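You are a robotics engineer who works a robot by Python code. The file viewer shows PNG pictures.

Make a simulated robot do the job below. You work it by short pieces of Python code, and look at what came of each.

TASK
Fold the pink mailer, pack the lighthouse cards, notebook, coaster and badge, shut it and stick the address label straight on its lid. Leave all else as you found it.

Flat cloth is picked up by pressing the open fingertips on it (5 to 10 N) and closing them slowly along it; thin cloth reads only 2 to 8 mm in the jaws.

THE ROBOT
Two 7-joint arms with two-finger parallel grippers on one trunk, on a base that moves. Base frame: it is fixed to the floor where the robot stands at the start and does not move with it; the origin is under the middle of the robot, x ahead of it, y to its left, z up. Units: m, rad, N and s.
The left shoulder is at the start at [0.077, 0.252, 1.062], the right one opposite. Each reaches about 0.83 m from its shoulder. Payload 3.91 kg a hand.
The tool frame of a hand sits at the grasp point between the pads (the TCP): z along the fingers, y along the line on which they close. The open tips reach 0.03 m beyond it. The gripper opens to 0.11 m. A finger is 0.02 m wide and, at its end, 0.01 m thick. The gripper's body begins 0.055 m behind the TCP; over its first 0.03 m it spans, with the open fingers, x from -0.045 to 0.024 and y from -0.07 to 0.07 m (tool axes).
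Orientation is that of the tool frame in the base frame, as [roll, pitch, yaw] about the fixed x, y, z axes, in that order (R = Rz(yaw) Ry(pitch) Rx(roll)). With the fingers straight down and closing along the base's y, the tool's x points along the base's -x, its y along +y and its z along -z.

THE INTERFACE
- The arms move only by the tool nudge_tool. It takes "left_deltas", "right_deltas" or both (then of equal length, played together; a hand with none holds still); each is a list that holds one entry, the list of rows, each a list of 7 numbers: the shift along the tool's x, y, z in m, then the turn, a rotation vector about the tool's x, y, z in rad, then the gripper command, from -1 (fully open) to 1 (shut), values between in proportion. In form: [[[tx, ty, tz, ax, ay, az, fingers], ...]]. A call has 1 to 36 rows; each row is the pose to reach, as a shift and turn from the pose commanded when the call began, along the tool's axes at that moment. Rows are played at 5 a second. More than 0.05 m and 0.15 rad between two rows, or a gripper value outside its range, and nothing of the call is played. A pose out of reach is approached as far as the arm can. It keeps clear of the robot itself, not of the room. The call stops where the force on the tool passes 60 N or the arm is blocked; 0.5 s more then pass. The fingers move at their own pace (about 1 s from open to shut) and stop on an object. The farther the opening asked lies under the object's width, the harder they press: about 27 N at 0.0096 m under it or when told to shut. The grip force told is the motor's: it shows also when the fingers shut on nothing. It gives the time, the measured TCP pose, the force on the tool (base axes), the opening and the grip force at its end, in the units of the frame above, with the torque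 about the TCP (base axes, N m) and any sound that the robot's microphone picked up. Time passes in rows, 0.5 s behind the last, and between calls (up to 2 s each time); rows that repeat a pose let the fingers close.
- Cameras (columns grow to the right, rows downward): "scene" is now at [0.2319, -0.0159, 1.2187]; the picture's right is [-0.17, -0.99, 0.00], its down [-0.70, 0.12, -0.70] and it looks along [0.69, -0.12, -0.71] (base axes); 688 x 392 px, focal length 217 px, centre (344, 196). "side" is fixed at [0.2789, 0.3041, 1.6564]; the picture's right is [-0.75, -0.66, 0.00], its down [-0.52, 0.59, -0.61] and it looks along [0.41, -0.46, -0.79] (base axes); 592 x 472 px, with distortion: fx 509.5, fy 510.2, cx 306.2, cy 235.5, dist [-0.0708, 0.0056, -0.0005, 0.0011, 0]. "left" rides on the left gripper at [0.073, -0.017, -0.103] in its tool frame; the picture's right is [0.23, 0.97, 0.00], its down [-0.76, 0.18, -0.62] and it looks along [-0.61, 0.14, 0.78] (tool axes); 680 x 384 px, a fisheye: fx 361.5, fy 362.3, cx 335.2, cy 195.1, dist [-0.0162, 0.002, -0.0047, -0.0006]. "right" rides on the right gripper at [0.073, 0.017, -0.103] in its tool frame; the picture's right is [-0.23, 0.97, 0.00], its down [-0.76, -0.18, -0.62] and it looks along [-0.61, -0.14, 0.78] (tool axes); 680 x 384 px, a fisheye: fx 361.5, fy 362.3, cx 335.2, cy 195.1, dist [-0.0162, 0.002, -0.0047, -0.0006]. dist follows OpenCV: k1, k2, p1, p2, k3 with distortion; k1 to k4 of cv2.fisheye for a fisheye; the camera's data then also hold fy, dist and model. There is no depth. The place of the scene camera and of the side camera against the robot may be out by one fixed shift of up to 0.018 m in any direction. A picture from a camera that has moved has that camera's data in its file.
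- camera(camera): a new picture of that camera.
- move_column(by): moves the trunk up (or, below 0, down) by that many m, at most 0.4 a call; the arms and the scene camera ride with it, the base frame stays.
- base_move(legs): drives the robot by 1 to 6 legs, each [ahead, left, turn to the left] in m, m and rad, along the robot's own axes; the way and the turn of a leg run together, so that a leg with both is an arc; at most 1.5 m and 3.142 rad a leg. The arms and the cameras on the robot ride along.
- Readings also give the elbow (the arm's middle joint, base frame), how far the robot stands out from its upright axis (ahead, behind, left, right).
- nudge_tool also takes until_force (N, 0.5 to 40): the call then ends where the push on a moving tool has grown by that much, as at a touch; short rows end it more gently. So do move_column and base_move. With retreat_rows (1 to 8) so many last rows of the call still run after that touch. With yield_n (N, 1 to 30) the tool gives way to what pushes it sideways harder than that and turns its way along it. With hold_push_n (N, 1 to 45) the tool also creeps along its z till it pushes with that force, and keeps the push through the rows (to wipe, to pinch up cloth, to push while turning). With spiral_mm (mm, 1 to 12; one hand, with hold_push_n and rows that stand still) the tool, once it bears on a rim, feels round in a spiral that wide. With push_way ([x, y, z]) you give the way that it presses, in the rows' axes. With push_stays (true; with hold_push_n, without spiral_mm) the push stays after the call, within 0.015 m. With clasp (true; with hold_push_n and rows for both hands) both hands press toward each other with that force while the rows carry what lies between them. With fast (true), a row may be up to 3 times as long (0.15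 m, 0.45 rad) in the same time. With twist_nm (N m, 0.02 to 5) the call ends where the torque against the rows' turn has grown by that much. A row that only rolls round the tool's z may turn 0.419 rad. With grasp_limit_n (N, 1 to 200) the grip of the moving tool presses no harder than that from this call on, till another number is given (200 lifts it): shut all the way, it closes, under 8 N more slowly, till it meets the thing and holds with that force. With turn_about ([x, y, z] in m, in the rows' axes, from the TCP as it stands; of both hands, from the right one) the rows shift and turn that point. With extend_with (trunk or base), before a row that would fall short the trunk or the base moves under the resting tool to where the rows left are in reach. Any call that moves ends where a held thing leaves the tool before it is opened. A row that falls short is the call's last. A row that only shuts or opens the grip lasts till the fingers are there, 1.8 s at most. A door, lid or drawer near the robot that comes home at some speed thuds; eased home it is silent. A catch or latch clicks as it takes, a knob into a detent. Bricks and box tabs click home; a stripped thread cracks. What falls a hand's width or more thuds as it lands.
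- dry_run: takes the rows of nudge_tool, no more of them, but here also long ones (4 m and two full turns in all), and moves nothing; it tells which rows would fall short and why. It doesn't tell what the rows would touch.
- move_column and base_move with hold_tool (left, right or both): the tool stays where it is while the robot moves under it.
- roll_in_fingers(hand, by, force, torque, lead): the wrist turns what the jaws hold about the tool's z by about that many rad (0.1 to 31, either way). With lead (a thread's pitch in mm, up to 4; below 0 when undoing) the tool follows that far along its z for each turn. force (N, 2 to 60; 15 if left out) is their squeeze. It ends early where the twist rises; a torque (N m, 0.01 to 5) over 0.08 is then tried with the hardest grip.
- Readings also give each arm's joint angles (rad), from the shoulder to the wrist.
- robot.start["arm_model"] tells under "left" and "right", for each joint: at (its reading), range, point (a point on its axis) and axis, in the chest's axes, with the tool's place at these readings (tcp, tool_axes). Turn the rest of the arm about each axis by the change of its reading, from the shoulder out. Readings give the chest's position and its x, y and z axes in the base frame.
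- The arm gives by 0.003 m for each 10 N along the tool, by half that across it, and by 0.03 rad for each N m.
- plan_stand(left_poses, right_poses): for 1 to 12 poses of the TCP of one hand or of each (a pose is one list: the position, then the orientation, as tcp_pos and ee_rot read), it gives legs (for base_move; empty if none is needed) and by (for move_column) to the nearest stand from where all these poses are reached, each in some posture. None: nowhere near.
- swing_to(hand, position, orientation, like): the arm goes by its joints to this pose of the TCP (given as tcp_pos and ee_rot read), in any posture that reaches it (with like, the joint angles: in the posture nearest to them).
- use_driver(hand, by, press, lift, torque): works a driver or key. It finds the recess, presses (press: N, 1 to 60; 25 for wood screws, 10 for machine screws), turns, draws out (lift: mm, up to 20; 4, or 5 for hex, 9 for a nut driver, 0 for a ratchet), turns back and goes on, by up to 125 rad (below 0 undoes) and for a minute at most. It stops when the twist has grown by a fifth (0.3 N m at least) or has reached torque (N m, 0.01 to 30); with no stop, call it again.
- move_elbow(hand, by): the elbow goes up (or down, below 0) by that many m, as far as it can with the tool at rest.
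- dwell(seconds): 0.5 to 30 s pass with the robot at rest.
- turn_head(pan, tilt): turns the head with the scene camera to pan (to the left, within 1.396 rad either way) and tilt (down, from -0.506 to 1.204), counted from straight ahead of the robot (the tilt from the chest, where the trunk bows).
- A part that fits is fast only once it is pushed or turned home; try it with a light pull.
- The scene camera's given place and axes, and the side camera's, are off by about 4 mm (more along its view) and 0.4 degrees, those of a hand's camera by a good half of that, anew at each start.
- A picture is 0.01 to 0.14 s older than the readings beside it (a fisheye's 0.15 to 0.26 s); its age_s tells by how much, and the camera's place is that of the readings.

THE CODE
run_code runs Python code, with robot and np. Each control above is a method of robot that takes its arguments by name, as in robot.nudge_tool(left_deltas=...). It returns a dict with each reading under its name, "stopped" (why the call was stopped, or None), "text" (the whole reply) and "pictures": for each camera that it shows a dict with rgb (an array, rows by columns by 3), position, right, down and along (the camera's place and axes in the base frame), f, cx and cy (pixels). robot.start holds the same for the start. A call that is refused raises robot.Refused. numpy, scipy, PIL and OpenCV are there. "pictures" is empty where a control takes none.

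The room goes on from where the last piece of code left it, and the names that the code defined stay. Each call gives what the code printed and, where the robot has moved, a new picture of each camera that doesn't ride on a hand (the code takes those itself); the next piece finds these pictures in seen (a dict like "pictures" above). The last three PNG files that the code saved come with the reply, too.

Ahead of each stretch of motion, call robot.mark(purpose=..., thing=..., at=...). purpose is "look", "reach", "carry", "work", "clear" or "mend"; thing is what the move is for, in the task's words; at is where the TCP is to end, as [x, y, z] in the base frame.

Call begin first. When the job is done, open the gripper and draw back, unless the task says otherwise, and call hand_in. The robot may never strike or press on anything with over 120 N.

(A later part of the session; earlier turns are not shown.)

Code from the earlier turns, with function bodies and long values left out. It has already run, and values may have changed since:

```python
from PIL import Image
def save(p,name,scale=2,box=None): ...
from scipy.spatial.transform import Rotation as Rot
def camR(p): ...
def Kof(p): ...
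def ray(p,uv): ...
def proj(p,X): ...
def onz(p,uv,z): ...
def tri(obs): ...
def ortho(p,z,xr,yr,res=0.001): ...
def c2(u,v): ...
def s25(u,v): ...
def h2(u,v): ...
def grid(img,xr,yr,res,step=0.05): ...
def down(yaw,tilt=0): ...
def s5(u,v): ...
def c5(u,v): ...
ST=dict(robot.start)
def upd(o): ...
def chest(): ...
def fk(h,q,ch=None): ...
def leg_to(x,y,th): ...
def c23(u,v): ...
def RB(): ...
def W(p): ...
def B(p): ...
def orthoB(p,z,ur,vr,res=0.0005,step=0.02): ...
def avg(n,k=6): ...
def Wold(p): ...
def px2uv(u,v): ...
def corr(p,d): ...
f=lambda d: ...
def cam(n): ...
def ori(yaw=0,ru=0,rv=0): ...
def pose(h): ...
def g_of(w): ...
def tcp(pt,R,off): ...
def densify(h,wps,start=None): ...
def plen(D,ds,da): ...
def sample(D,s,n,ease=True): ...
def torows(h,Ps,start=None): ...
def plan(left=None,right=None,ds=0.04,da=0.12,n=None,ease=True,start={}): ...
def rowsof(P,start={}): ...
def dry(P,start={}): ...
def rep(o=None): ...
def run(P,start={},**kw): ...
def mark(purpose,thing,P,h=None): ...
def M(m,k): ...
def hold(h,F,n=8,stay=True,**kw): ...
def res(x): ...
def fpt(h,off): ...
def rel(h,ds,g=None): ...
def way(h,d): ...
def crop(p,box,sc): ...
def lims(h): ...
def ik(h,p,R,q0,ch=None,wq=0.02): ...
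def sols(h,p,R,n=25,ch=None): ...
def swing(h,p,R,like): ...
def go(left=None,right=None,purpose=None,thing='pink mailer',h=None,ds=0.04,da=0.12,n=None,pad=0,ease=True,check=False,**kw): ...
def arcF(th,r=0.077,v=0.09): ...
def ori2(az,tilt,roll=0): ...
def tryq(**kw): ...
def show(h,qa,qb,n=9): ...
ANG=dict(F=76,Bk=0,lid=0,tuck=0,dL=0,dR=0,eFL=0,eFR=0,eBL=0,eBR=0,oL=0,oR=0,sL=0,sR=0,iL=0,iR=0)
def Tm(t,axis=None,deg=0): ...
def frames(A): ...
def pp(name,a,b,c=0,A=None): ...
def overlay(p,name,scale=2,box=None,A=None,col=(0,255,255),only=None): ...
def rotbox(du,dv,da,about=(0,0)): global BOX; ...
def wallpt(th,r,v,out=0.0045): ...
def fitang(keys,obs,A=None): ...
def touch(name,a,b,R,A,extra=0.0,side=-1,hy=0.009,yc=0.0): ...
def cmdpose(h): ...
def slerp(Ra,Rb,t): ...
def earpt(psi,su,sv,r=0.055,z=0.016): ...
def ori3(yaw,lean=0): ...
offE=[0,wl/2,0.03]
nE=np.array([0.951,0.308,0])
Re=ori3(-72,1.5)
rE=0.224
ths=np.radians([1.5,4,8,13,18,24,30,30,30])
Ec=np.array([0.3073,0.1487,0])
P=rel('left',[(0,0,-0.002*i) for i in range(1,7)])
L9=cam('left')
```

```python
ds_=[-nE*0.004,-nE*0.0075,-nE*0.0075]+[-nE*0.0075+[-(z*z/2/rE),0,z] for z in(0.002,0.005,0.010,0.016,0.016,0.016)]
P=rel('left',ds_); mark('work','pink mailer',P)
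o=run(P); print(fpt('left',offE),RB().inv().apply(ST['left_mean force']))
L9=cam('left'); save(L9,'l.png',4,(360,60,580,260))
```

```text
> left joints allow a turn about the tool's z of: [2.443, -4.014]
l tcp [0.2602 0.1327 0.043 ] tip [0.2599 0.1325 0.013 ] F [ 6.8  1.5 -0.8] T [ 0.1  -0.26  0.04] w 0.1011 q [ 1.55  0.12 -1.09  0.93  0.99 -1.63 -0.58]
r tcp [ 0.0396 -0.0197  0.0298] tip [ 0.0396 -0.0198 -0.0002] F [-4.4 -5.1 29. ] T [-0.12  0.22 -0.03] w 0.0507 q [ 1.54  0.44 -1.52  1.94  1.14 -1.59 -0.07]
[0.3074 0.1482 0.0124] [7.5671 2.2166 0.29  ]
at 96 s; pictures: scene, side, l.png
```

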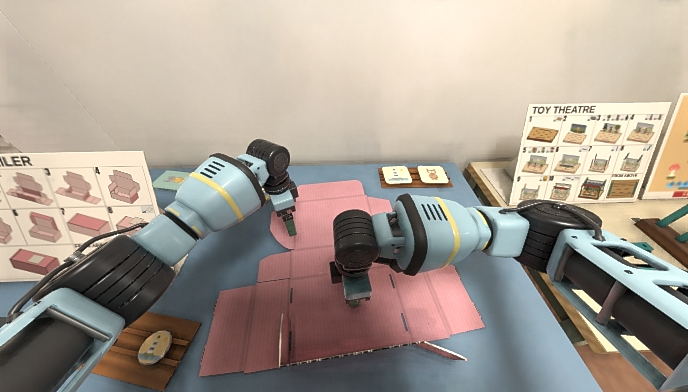

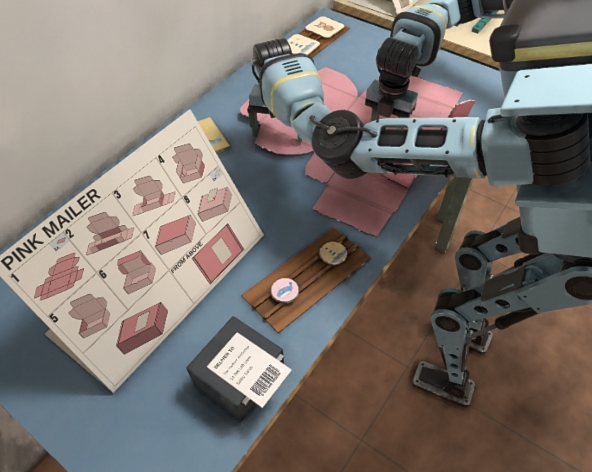

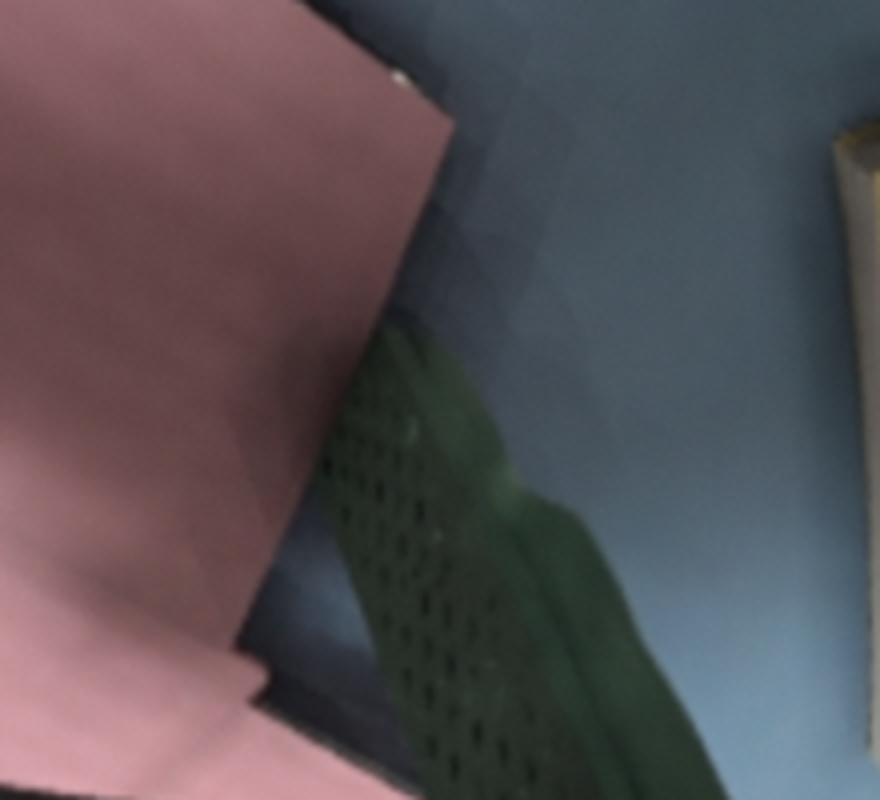

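```python
def arcrel(t0,ts,r,bias=0): 
    t0=np.radians(t0); out=[]
    for i,t in enumerate(np.radians(ts)):
        rr=r-bias*min(1,(i+1)/3); out.append((rr*np.cos(t)-r*np.cos(t0),0,rr*np.sin(t)-r*np.sin(t0)))
    return out
P=rel('left',arcrel(3.5,[6,10,14.5,19,24,28,28,28],0.2205,0.0005)); mark('work','pink mailer',P)
o=run(P); print(fpt('left',offE),RB().inv().apply(ST['left_mean force']))
L9=cam('left'); ANG['Bk']=28; overlay(L9,'l.png')
```

```text
> left joints allow a turn about the tool's z of: [2.618, -3.491]
l tcp [0.2333 0.1336 0.1341] tip [0.2327 0.1335 0.1041] F [-0.1  0.  -0.2] T [ 0.01 -0.01  0.02] w 0.0997 q [ 1.61  0.2  -1.02  1.2   1.06 -1.86 -0.45]
r tcp [ 0.0396 -0.0197  0.0298] tip [ 0.0397 -0.0197 -0.0002] F [-3.  -4.2 27.4] T [-0.05  0.31 -0.02] w 0.0507 q [ 1.54  0.44 -1.52  1.94  1.14 -1.59 -0.07]
[0.2803 0.149  0.1031] [-0.0329 -0.1975  0.03  ]
at 98 s; pictures: scene, side, l.png
```

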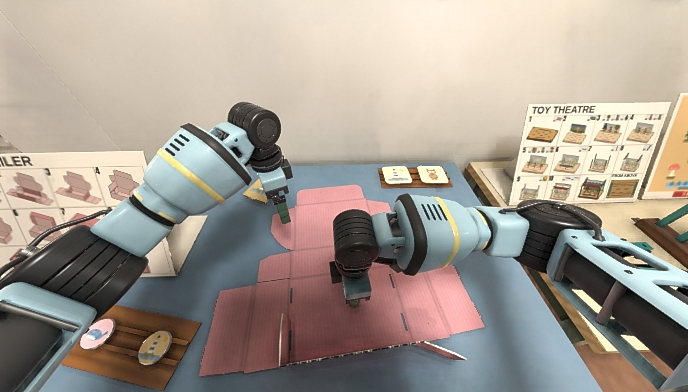

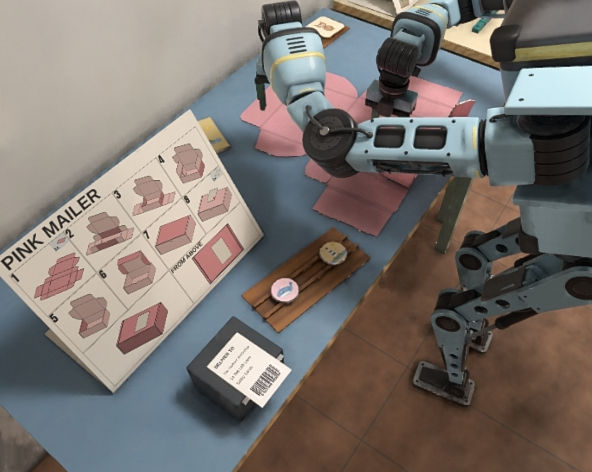

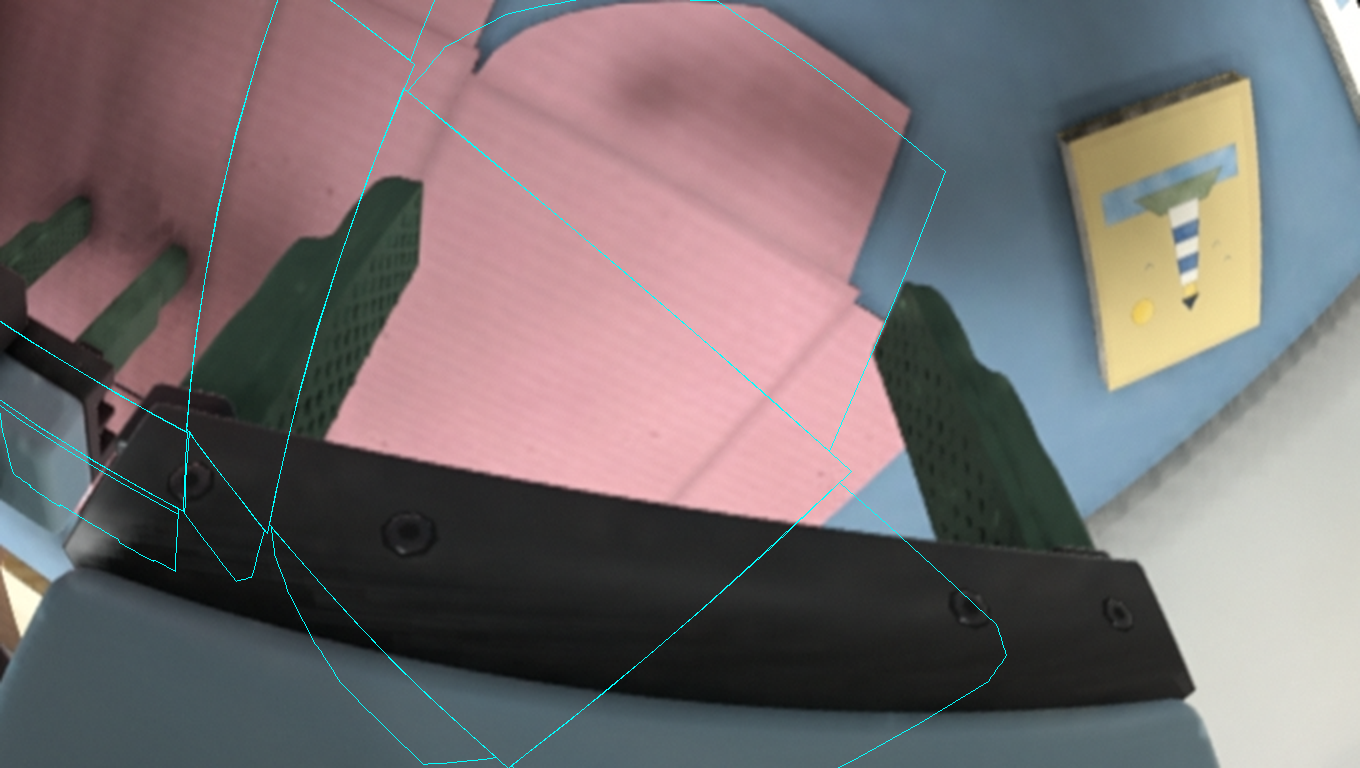

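```python
ANG['Bk']=0
o=go(left=[(tcp(W(Ec+nE*0.004+[0,0,0.03]),Re,offE),Re),(tcp(W(Ec+nE*0.004+[0,0,0.002]),Re,offE),Re)],ds=0.03,pad=1,purpose='mend'); print(fpt('left',offE))
P=rel('left',[(0,0,-0.002*i) for i in range(1,6)])
o=run(P,until_force=2.5); print(fpt('left',offE))
L9=cam('left'); save(L9,'l.png',4,(360,60,580,260))
```

```text
> left joints allow a turn about the tool's z of: [2.443, -3.84]
l tcp [0.2638 0.1345 0.0332] tip [0.263  0.1342 0.0032] F [ 0.3 -0.3 -0.1] T [0.01 0.05 0.04] w 0.0997 q [ 1.54  0.09 -1.07  0.86  0.97 -1.61 -0.64]
r tcp [ 0.0396 -0.0197  0.0298] tip [ 0.0397 -0.0197 -0.0002] F [-2.7 -3.3 27. ] T [-0.1   0.23 -0.04] w 0.0507 q [ 1.54  0.44 -1.52  1.94  1.14 -1.59 -0.07]
[0.3106 0.1495 0.0018]
STOPPED: stopped in row 4 (left hand): the force on the tool changed by as much as was asked; the commanded pose now lies on the row's line, as far along as the tool got
  > left joints allow a turn about the tool's z of: [2.443, -3.84]
  > stopped in row 4 (left hand): the force on the tool changed by as much as was asked; the commanded pose now lies on the row's line, as far along as the tool got
l tcp [0.2614 0.1335 0.0285] tip [ 0.2607  0.1332 -0.0015] F [0.  0.5 0.4] T [ 0.02 -0.01  0.01] w 0.0997 q [ 1.54  0.09 -1.07  0.86  0.97 -1.6  -0.64]
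r tcp [ 0.0396 -0.0197  0.0298] tip [ 0.0397 -0.0197 -0.0002] F [-2.7 -4.1 27. ] T [-0.09  0.23 -0.01] w 0.0507 q [ 1.54  0.44 -1.52  1.94  1.14 -1.59 -0.07]
[ 0.3082  0.1486 -0.0029]
at 101 s; pictures: scene, side, l.png
```

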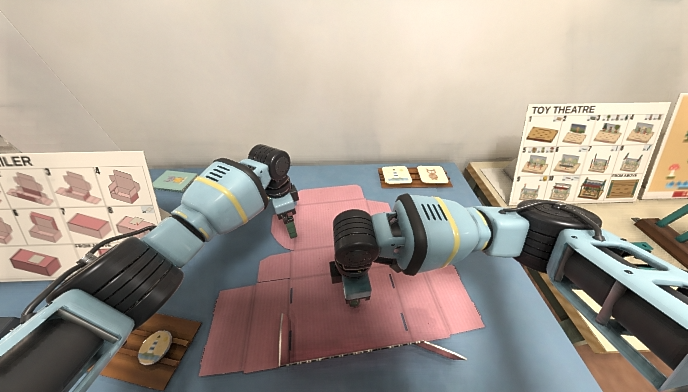

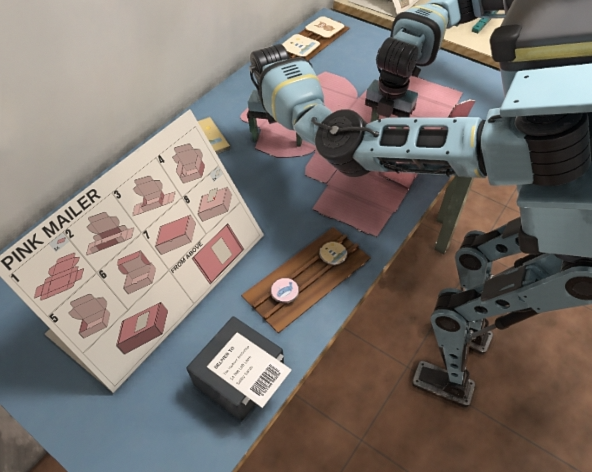

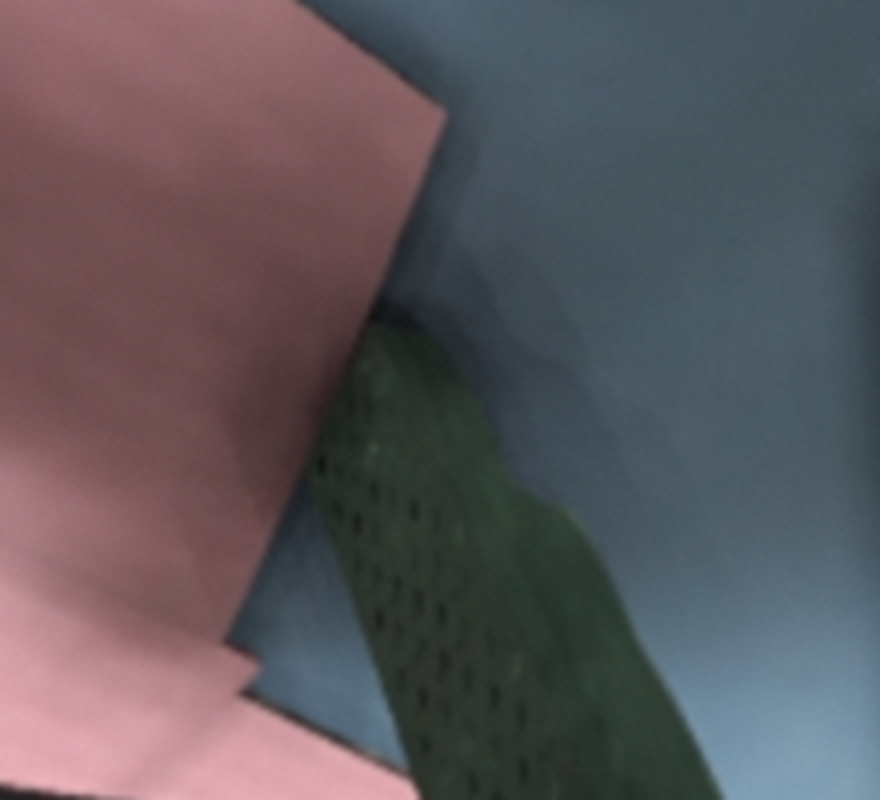

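```python
def arcpt(t,bias,r=0.224): t=np.radians(t); return np.array([(r-bias)*np.cos(t)-r,0,(r-bias)*np.sin(t)])
d0=-nE*0.0053
ds_=[d0*0.6,d0]+[d0+arcpt(t,b) for t,b in[(0.6,0),(1.8,0),(3.8,0.0002),(6.3,0.0007),(9,0.0015),(12,0.0026),(12,0.0026),(12,0.0026)]]
P=rel('left',ds_); mark('work','pink mailer',P)
o=run(P); print(fpt('left',offE),RB().inv().apply(ST['left_mean force']))
L9=cam('left'); ANG.update(Bk=7,lid=8); overlay(L9,'l.png'); overlay(cam('side'),'s.png',5,(220,50,420,220))
```

```text
> left joints allow a turn about the tool's z of: [2.443, -4.014]
l tcp [0.2541 0.1338 0.076 ] tip [0.2538 0.1335 0.046 ] F [8.6 1.6 1.1] T [ 0.05 -0.29 -0.01] w 0.1015 q [ 1.56  0.14 -1.04  1.02  0.98 -1.71 -0.56]
r tcp [ 0.0396 -0.0196  0.0298] tip [ 0.0396 -0.0196 -0.0002] F [-4.9 -4.3 28.6] T [-0.09  0.19  0.  ] w 0.0507 q [ 1.54  0.44 -1.52  1.94  1.14 -1.59 -0.07]
[0.3013 0.149  0.0453] [8.5264 1.219  0.77  ]
at 103 s; pictures: scene, side, l.png, s.png
```

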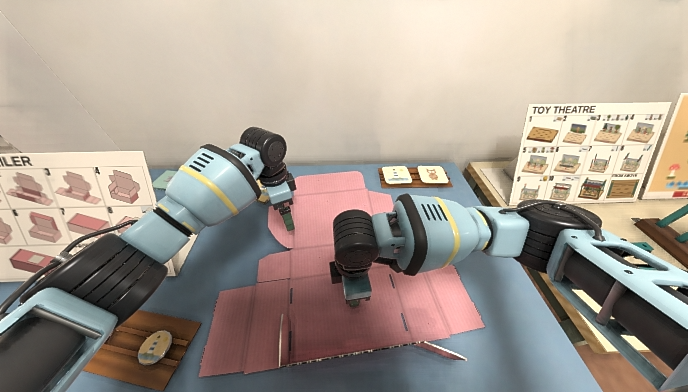

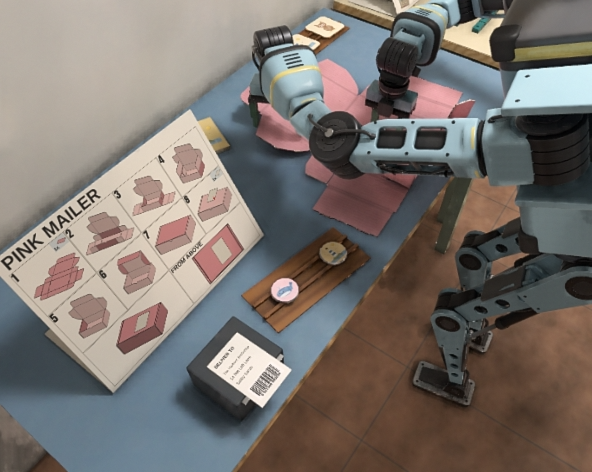

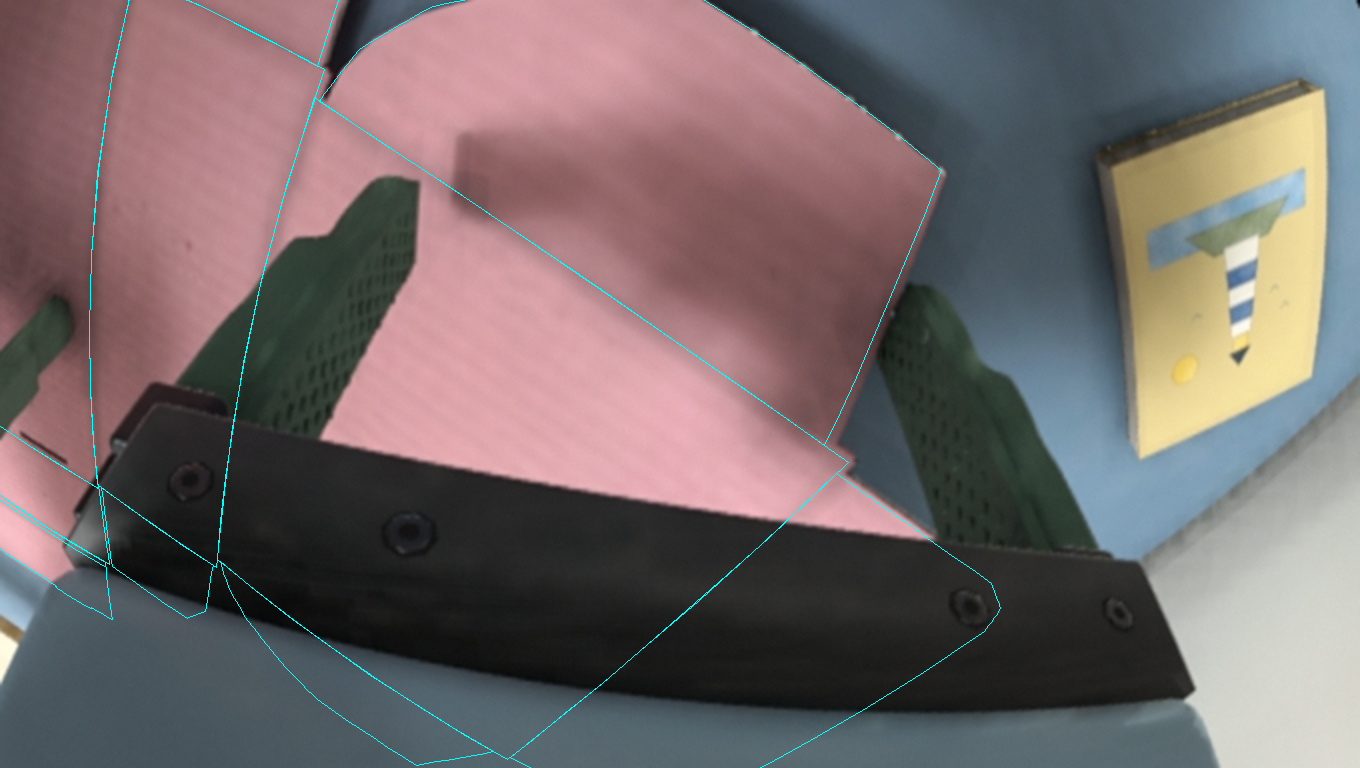

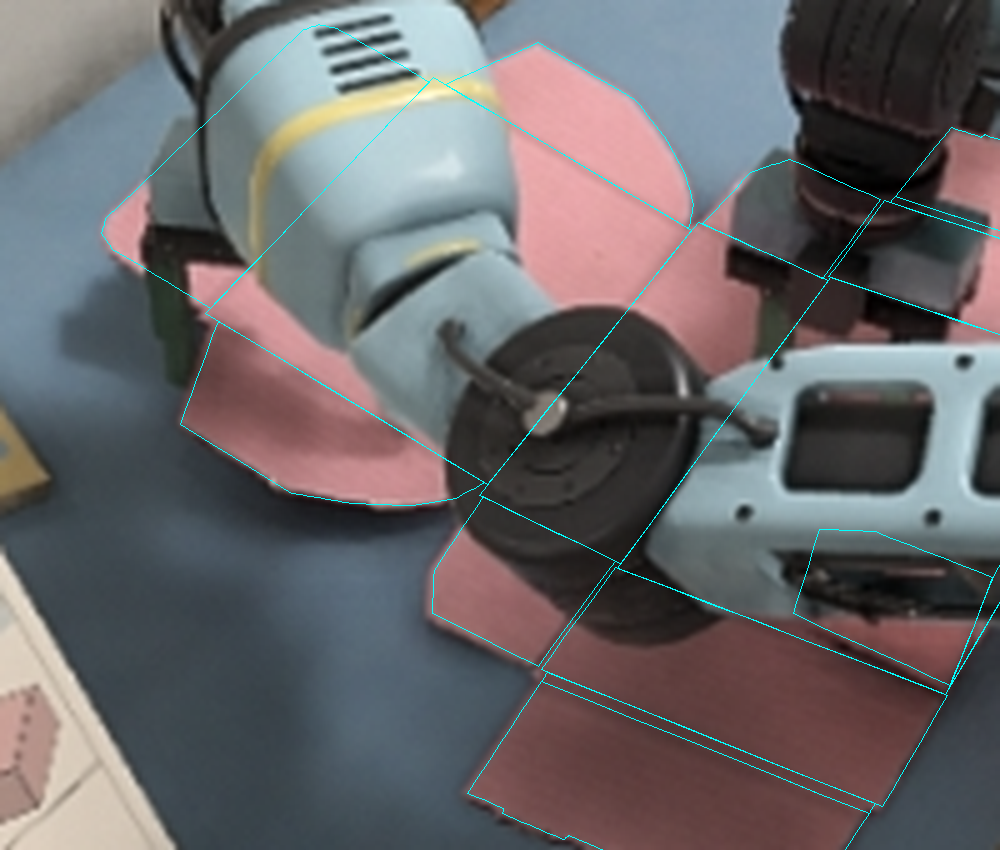

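```python
ds_=[arcpt(t,b,0.220)-arcpt(12,0,0.220) for t,b in[(14.5,0.0008),(18,0.0018),(22,0.0028),(26,0.0035),(30,0.004),(34,0.0042),(34,0.0042),(34,0.0042)]]
P=rel('left',ds_); mark('work','pink mailer',P)
o=run(P); print(fpt('left',offE),RB().inv().apply(ST['left_mean force']))
L9=cam('left'); ANG.update(Bk=22,lid=18); overlay(L9,'l.png'); overlay(cam('side'),'s.png',5,(220,30,420,220))
```

```text
> left joints allow a turn about the tool's z of: [2.618, -3.316]
l tcp [0.2154 0.1348 0.1479] tip [0.2146 0.1345 0.1179] F [ 0.8 -0.8  0.2] T [-0.02 -0.03  0.01] w 0.0993 q [ 1.66  0.26 -1.1   1.31  1.18 -1.84 -0.36]
r tcp [ 0.0394 -0.0195  0.0298] tip [ 0.0395 -0.0195 -0.0002] F [-3.3 -2.6 26.8] T [-0.06  0.25  0.05] w 0.0507 q [ 1.54  0.44 -1.52  1.94  1.14 -1.59 -0.07]
[0.2621 0.1499 0.1165] [-0.4453  0.4452  0.53  ]
at 104 s; pictures: scene, side, l.png, s.png
```

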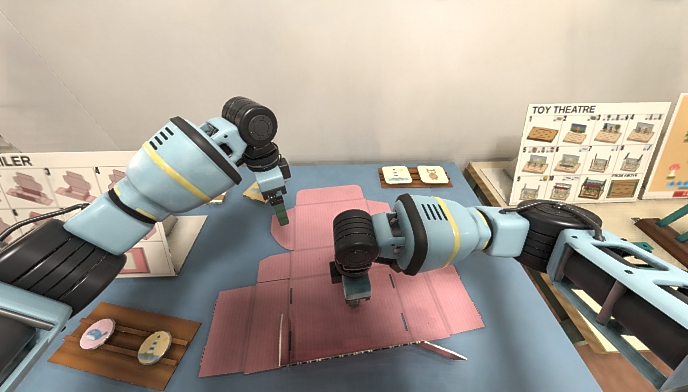

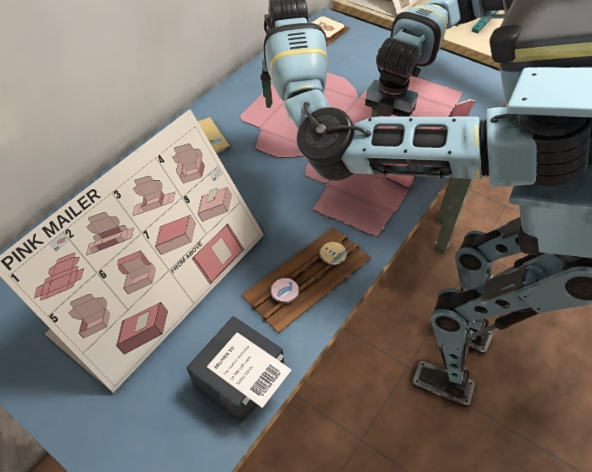

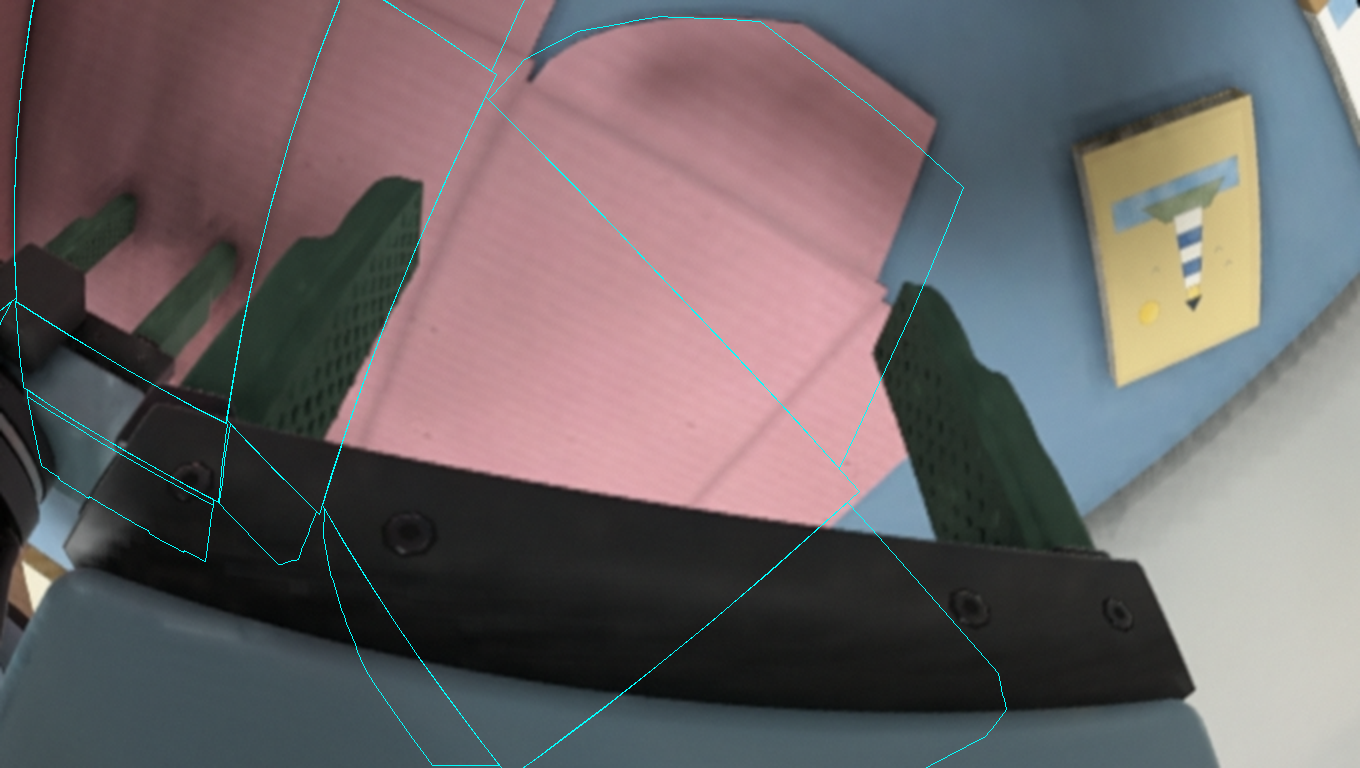

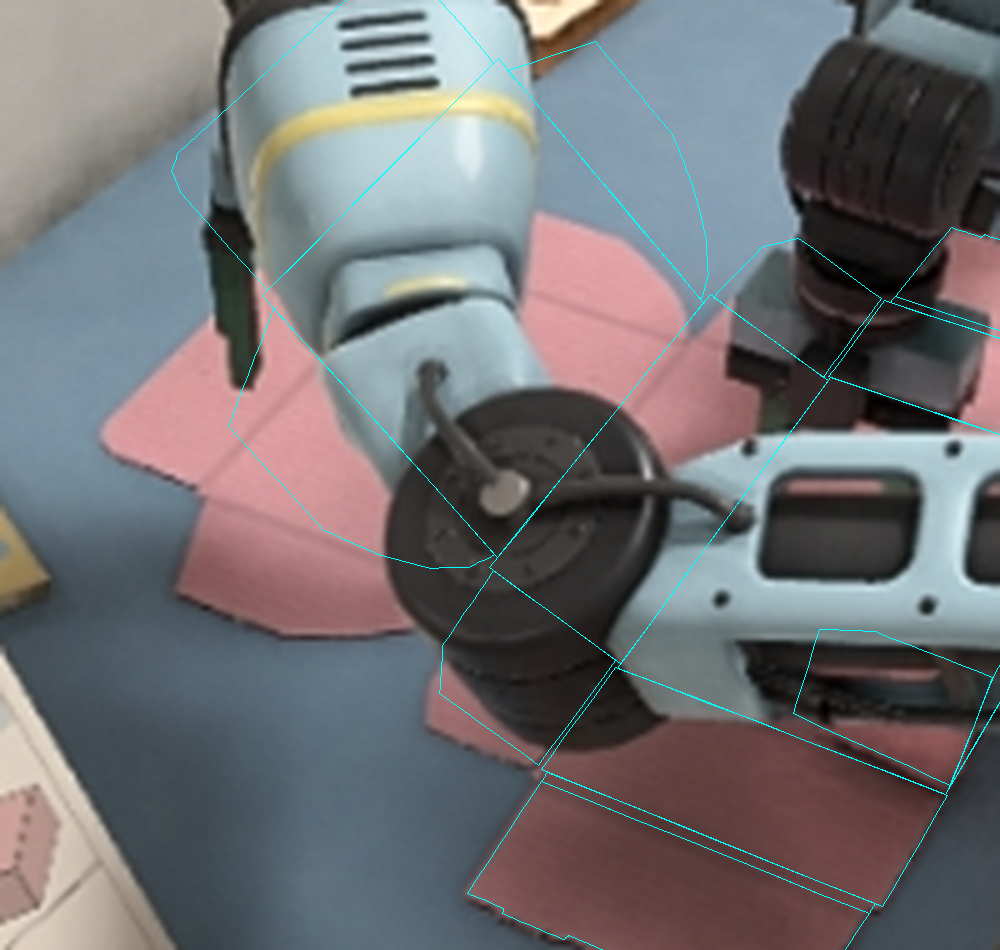

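```python
ANG.update(Bk=0,lid=0)
def lidR(th,pitch=12): return ori(0,ru=90-pitch)*Rot.from_euler('z',-th,degrees=True)
pr,Rr0=pose('right'); pl,Rl0=pose('left')
Lw1=[(W([0.10,0.11,0.15]),ori(-82)),(W([-0.06,0.04,0.135]),ori(-90),g_of(0.04)),(W([-0.087,0.032,0.115]),ori(-90)),(W([-0.0865,0.032,0.068]),ori(-90))]
Rw1=[(pr+[0,0,0.04],Rr0),(W([0.13,-0.16,0.10]),slerp(Rr0,lidR(0),0.45)),(W([0.25,-0.25,0.085]),lidR(0),g_of(0.04))]
print(tryq(left=Lw1,right=Rw1))
def lidpose(th,dl=8,a=0.105,w=0.03,vt=-0.128,gap=0.0,pitch=12):
    A=dict(ANG,Bk=th,lid=dl); R=lidR(th+dl,pitch); c=W(pp('lid',a,-0.16,-0.002-gap,A=A))
    return tcp(c,R,[0,-w/2,0.03-(0.16+vt)]),R
st={'right':(Rw1[-1][0],Rw1[-1][1])}
q=np.array(ST['right_joint angles'])
for p,R in [w[:2] for w in Rw1]+[lidpose(t) for t in(12,40,70,100,125,138)]:
    q,e,a=ik('right',p,R,q); pts=fk('right',q)[2]; print(B(p).round(3),q.round(2),round(e,4),round(a,3),'elbow',B(pts[3]).round(2),'wrist',B(pts[5]).round(2))
```

```text
18 rows: every row is in reach
[ 0.039 -0.02   0.07 ] [ 1.6   0.43 -1.47  1.99  1.22 -1.65 -0.05] 0.0 0.0 elbow [ 0.   -0.33  0.25] wrist [ 0.04 -0.02  0.26]
[ 0.13 -0.16  0.1 ] [ 1.41  0.81 -1.07  1.59  1.83 -1.5  -0.28] 0.0 0.0 elbow [-0.07 -0.44  0.24] wrist [ 0.18 -0.26  0.25]
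[ 0.25  -0.25   0.085] [ 1.35  0.58 -0.77  0.59  2.29 -1.63 -0.24] 0.0001 0.0 elbow [-0.04 -0.38  0.21] wrist [ 0.25 -0.44  0.12]
[ 0.253 -0.155  0.063] [ 1.27  0.49 -0.75  0.77  2.23 -1.43 -0.51] 0.0 0.0 elbow [-0.05 -0.35  0.18] wrist [ 0.25 -0.34  0.1 ]
[ 0.203 -0.156  0.136] [ 1.1   0.68 -0.61  1.32  2.2  -1.29 -0.69] 0.0 0.0 elbow [-0.1  -0.41  0.17] wrist [ 0.2  -0.34  0.18]
[ 0.119 -0.157  0.177] [ 0.85  0.84 -0.41  1.77  2.18 -1.19 -1.01] 0.0 0.0 elbow [-0.16 -0.46  0.16] wrist [ 0.12 -0.34  0.22]
[ 0.025 -0.159  0.172] [ 0.45  0.87 -0.12  2.09  2.12 -1.15 -1.48] 0.0 0.0 elbow [-0.25 -0.47  0.15] wrist [ 0.03 -0.34  0.21]
[-0.042 -0.16   0.131] [ 0.12  0.78  0.06  2.22  2.03 -1.2  -2.01] 0.0 0.0 elbow [-0.33 -0.45  0.13] wrist [-0.04 -0.35  0.17]
[-0.068 -0.161  0.099] [-0.    0.7   0.09  2.21  1.98 -1.25 -2.33] 0.0 0.0 elbow [-0.36 -0.44  0.12] wrist [-0.07 -0.35  0.14]
at 104 s; pictures: scene, side
```

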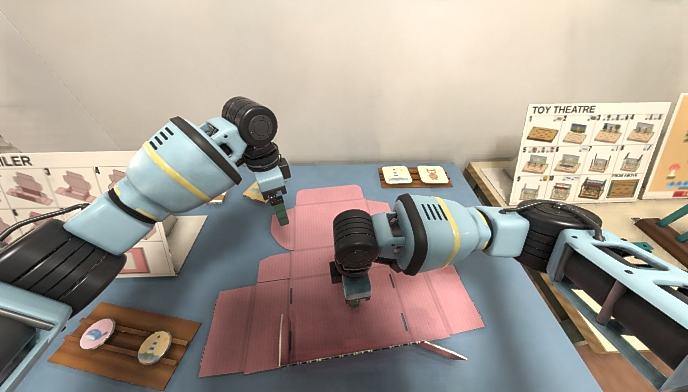

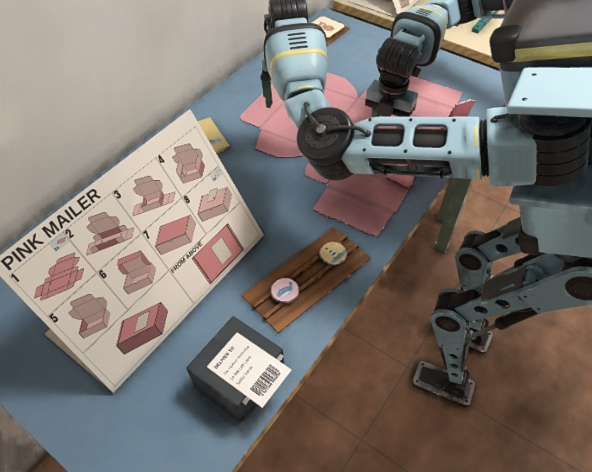

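```python
o=go(left=Lw1,right=Rw1,purpose='reach',h='left',pad=1)
L9=cam('left'); overlay(L9,'l.png'); R9=cam('right'); overlay(R9,'r.png')
```

```text
> left joints allow a turn about the tool's z of: [3.491, -2.793]
  > right joints allow a turn about the tool's z of: [3.316, -2.793]
l tcp [-0.088   0.0287  0.0731] tip [-0.088   0.0284  0.0431] F [0.2 0.5 0.2] T [ 0.02 -0.02  0.01] w 0.0405 q [ 1.65  0.18 -1.65  2.19  1.21 -1.65  0.41]
r tcp [ 0.246  -0.255   0.0876] tip [ 0.2461 -0.2257  0.0812] F [ 0.7 -0.1 -0.8] T [-0.01  0.    0.05] w 0.0401 q [ 1.36  0.64 -0.9   0.66  2.42 -1.58 -0.24]
at 109 s; pictures: scene, side, l.png, r.png
```

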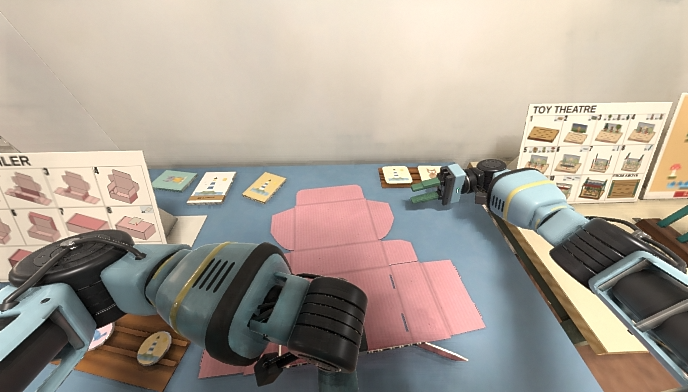

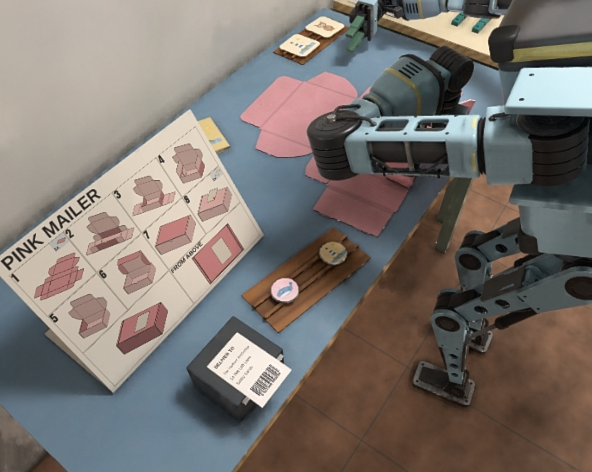

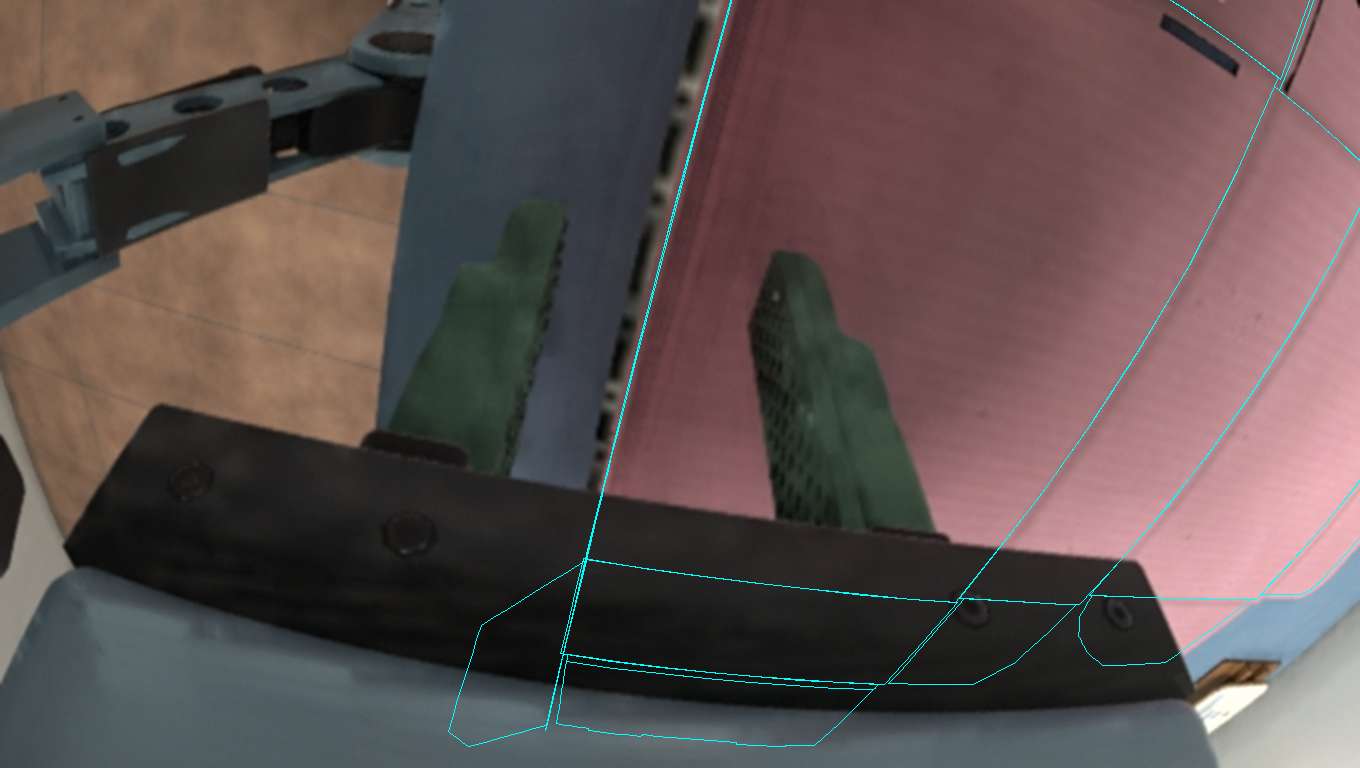

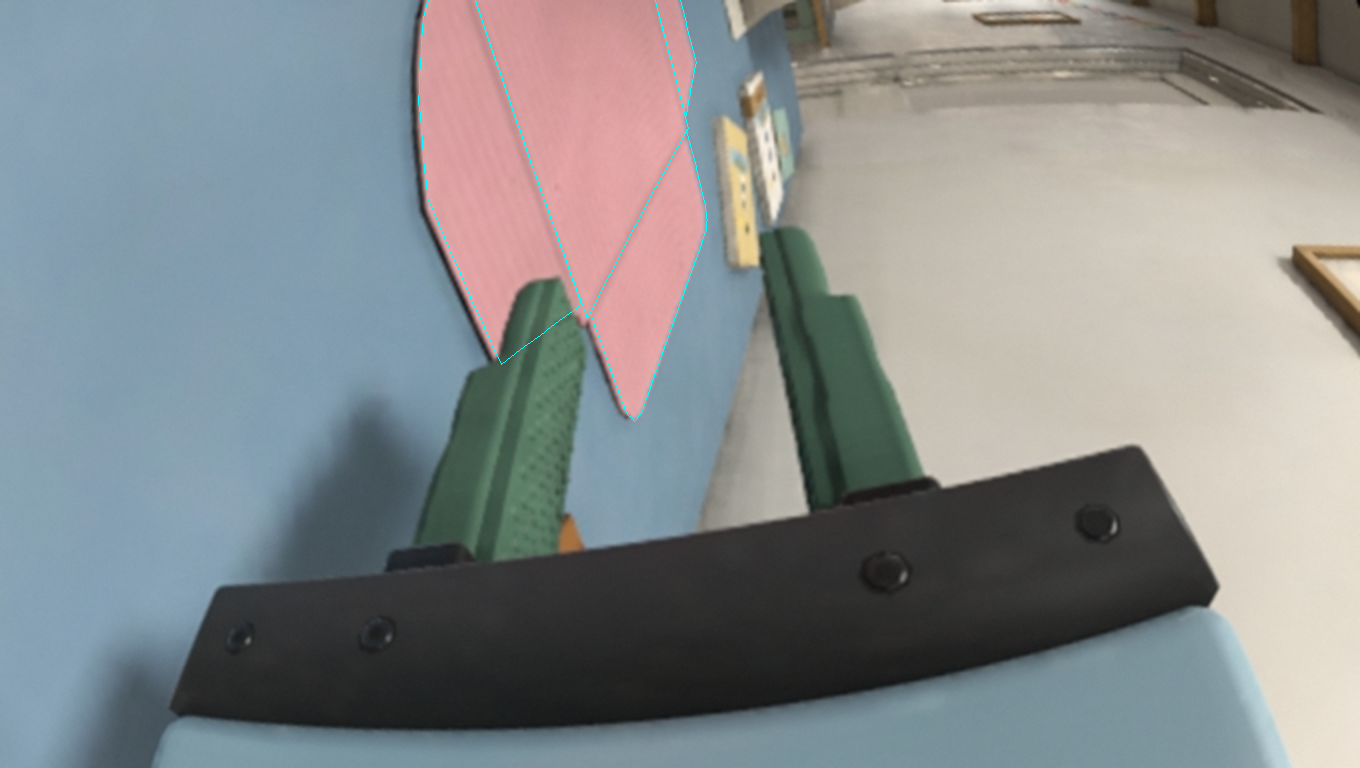

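```python
pg=W([-0.0852,0.03,0.068]); Rg=ori(-90)
o=go(left=[(pg,Rg,1.0)],n=3,pad=1,purpose='reach')
print(ST['left_gripper_force'])
def rolled(p,R,deg,pv=(0,0.287,0),lift=0):
    Q=RB()*Rot.from_euler('x',deg,degrees=True)*RB().inv(); c=W(pv)
    return (c+Q.apply(p-c)+[0,0,lift],Q*R)
wp=[rolled(pg,Rg,-12*t,lift=0.004*t) for t in(0.33,0.66,1)]
o=go(left=wp,ds=0.014,pad=1,purpose='work')
R9=cam('right'); save(R9,'r.png')
```

```text
> left joints allow a turn about the tool's z of: [3.491, -2.793]
l tcp [-0.0849  0.0293  0.0709] tip [-0.085   0.0295  0.0409] F [-1.8 -0.3  8.4] T [-0.21  0.07 -0.04] w 0.0027 q [ 1.65  0.18 -1.65  2.17  1.22 -1.65  0.4 ]
r tcp [ 0.2455 -0.255   0.0877] tip [ 0.2456 -0.2257  0.0813] F [ 0.5  0.5 -0.1] T [0.02 0.02 0.01] w 0.0401 q [ 1.36  0.64 -0.9   0.66  2.42 -1.58 -0.24]
27.4
  > left joints allow a turn about the tool's z of: [3.491, -2.793]
l tcp [-0.0855  0.0507  0.1247] tip [-0.0853  0.0446  0.0953] F [-0.2 -0.7  0.3] T [ 0.14 -0.05  0.  ] w 0.0027 q [ 1.67  0.36 -1.5   2.38  1.24 -1.56  0.39]
r tcp [ 0.2456 -0.2548  0.0876] tip [ 0.2458 -0.2255  0.0812] F [-0.7 -0.2  0.2] T [-0.02 -0.02 -0.03] w 0.0401 q [ 1.36  0.64 -0.9   0.66  2.42 -1.58 -0.24]
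at 112 s; pictures: scene, side, r.png
```

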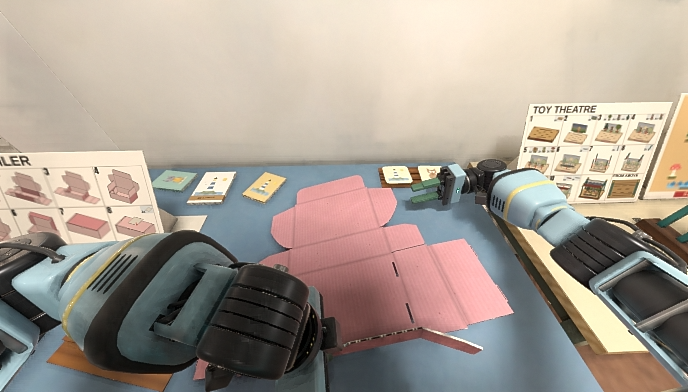

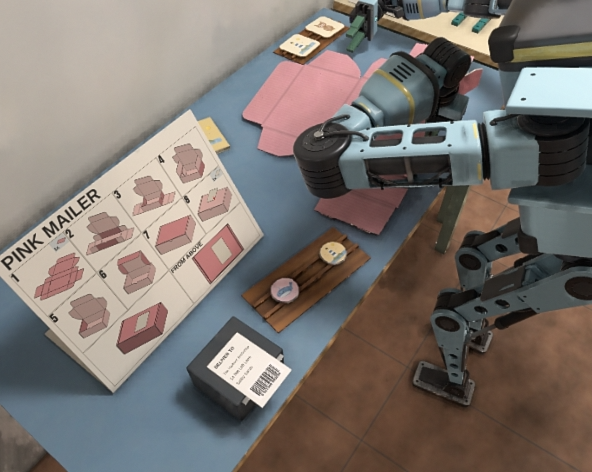

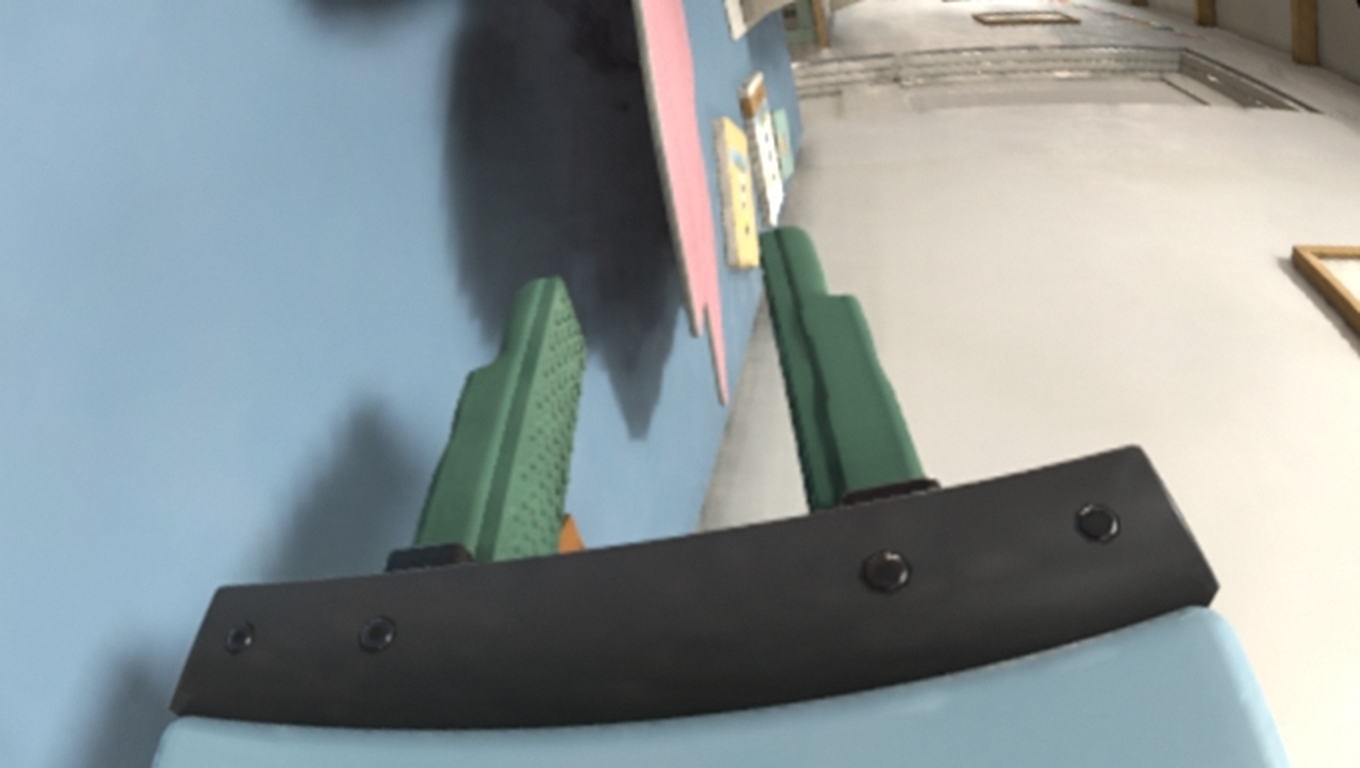

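```python
C9=cam('scene'); S9=cam('side')
a=crop(C9,(350,165,450,245),10); b=crop(S9,(300,30,400,110),10)
Image.fromarray(np.vstack([a,b])).save('a.png')
for uv in[(697,335),(640,0),(668,200)]:
    d=ray(R9,h2(*uv))[0]; d=RB().inv().apply(d); o_=B(R9['position']); print(o_+d*(-0.172-o_[1])/d[1])
```

```text
[ 0.2959 -0.172   0.0656]
[ 0.1928 -0.172   0.0745]
[ 0.2492 -0.172   0.0677]
at 112 s; pictures: a.png
```

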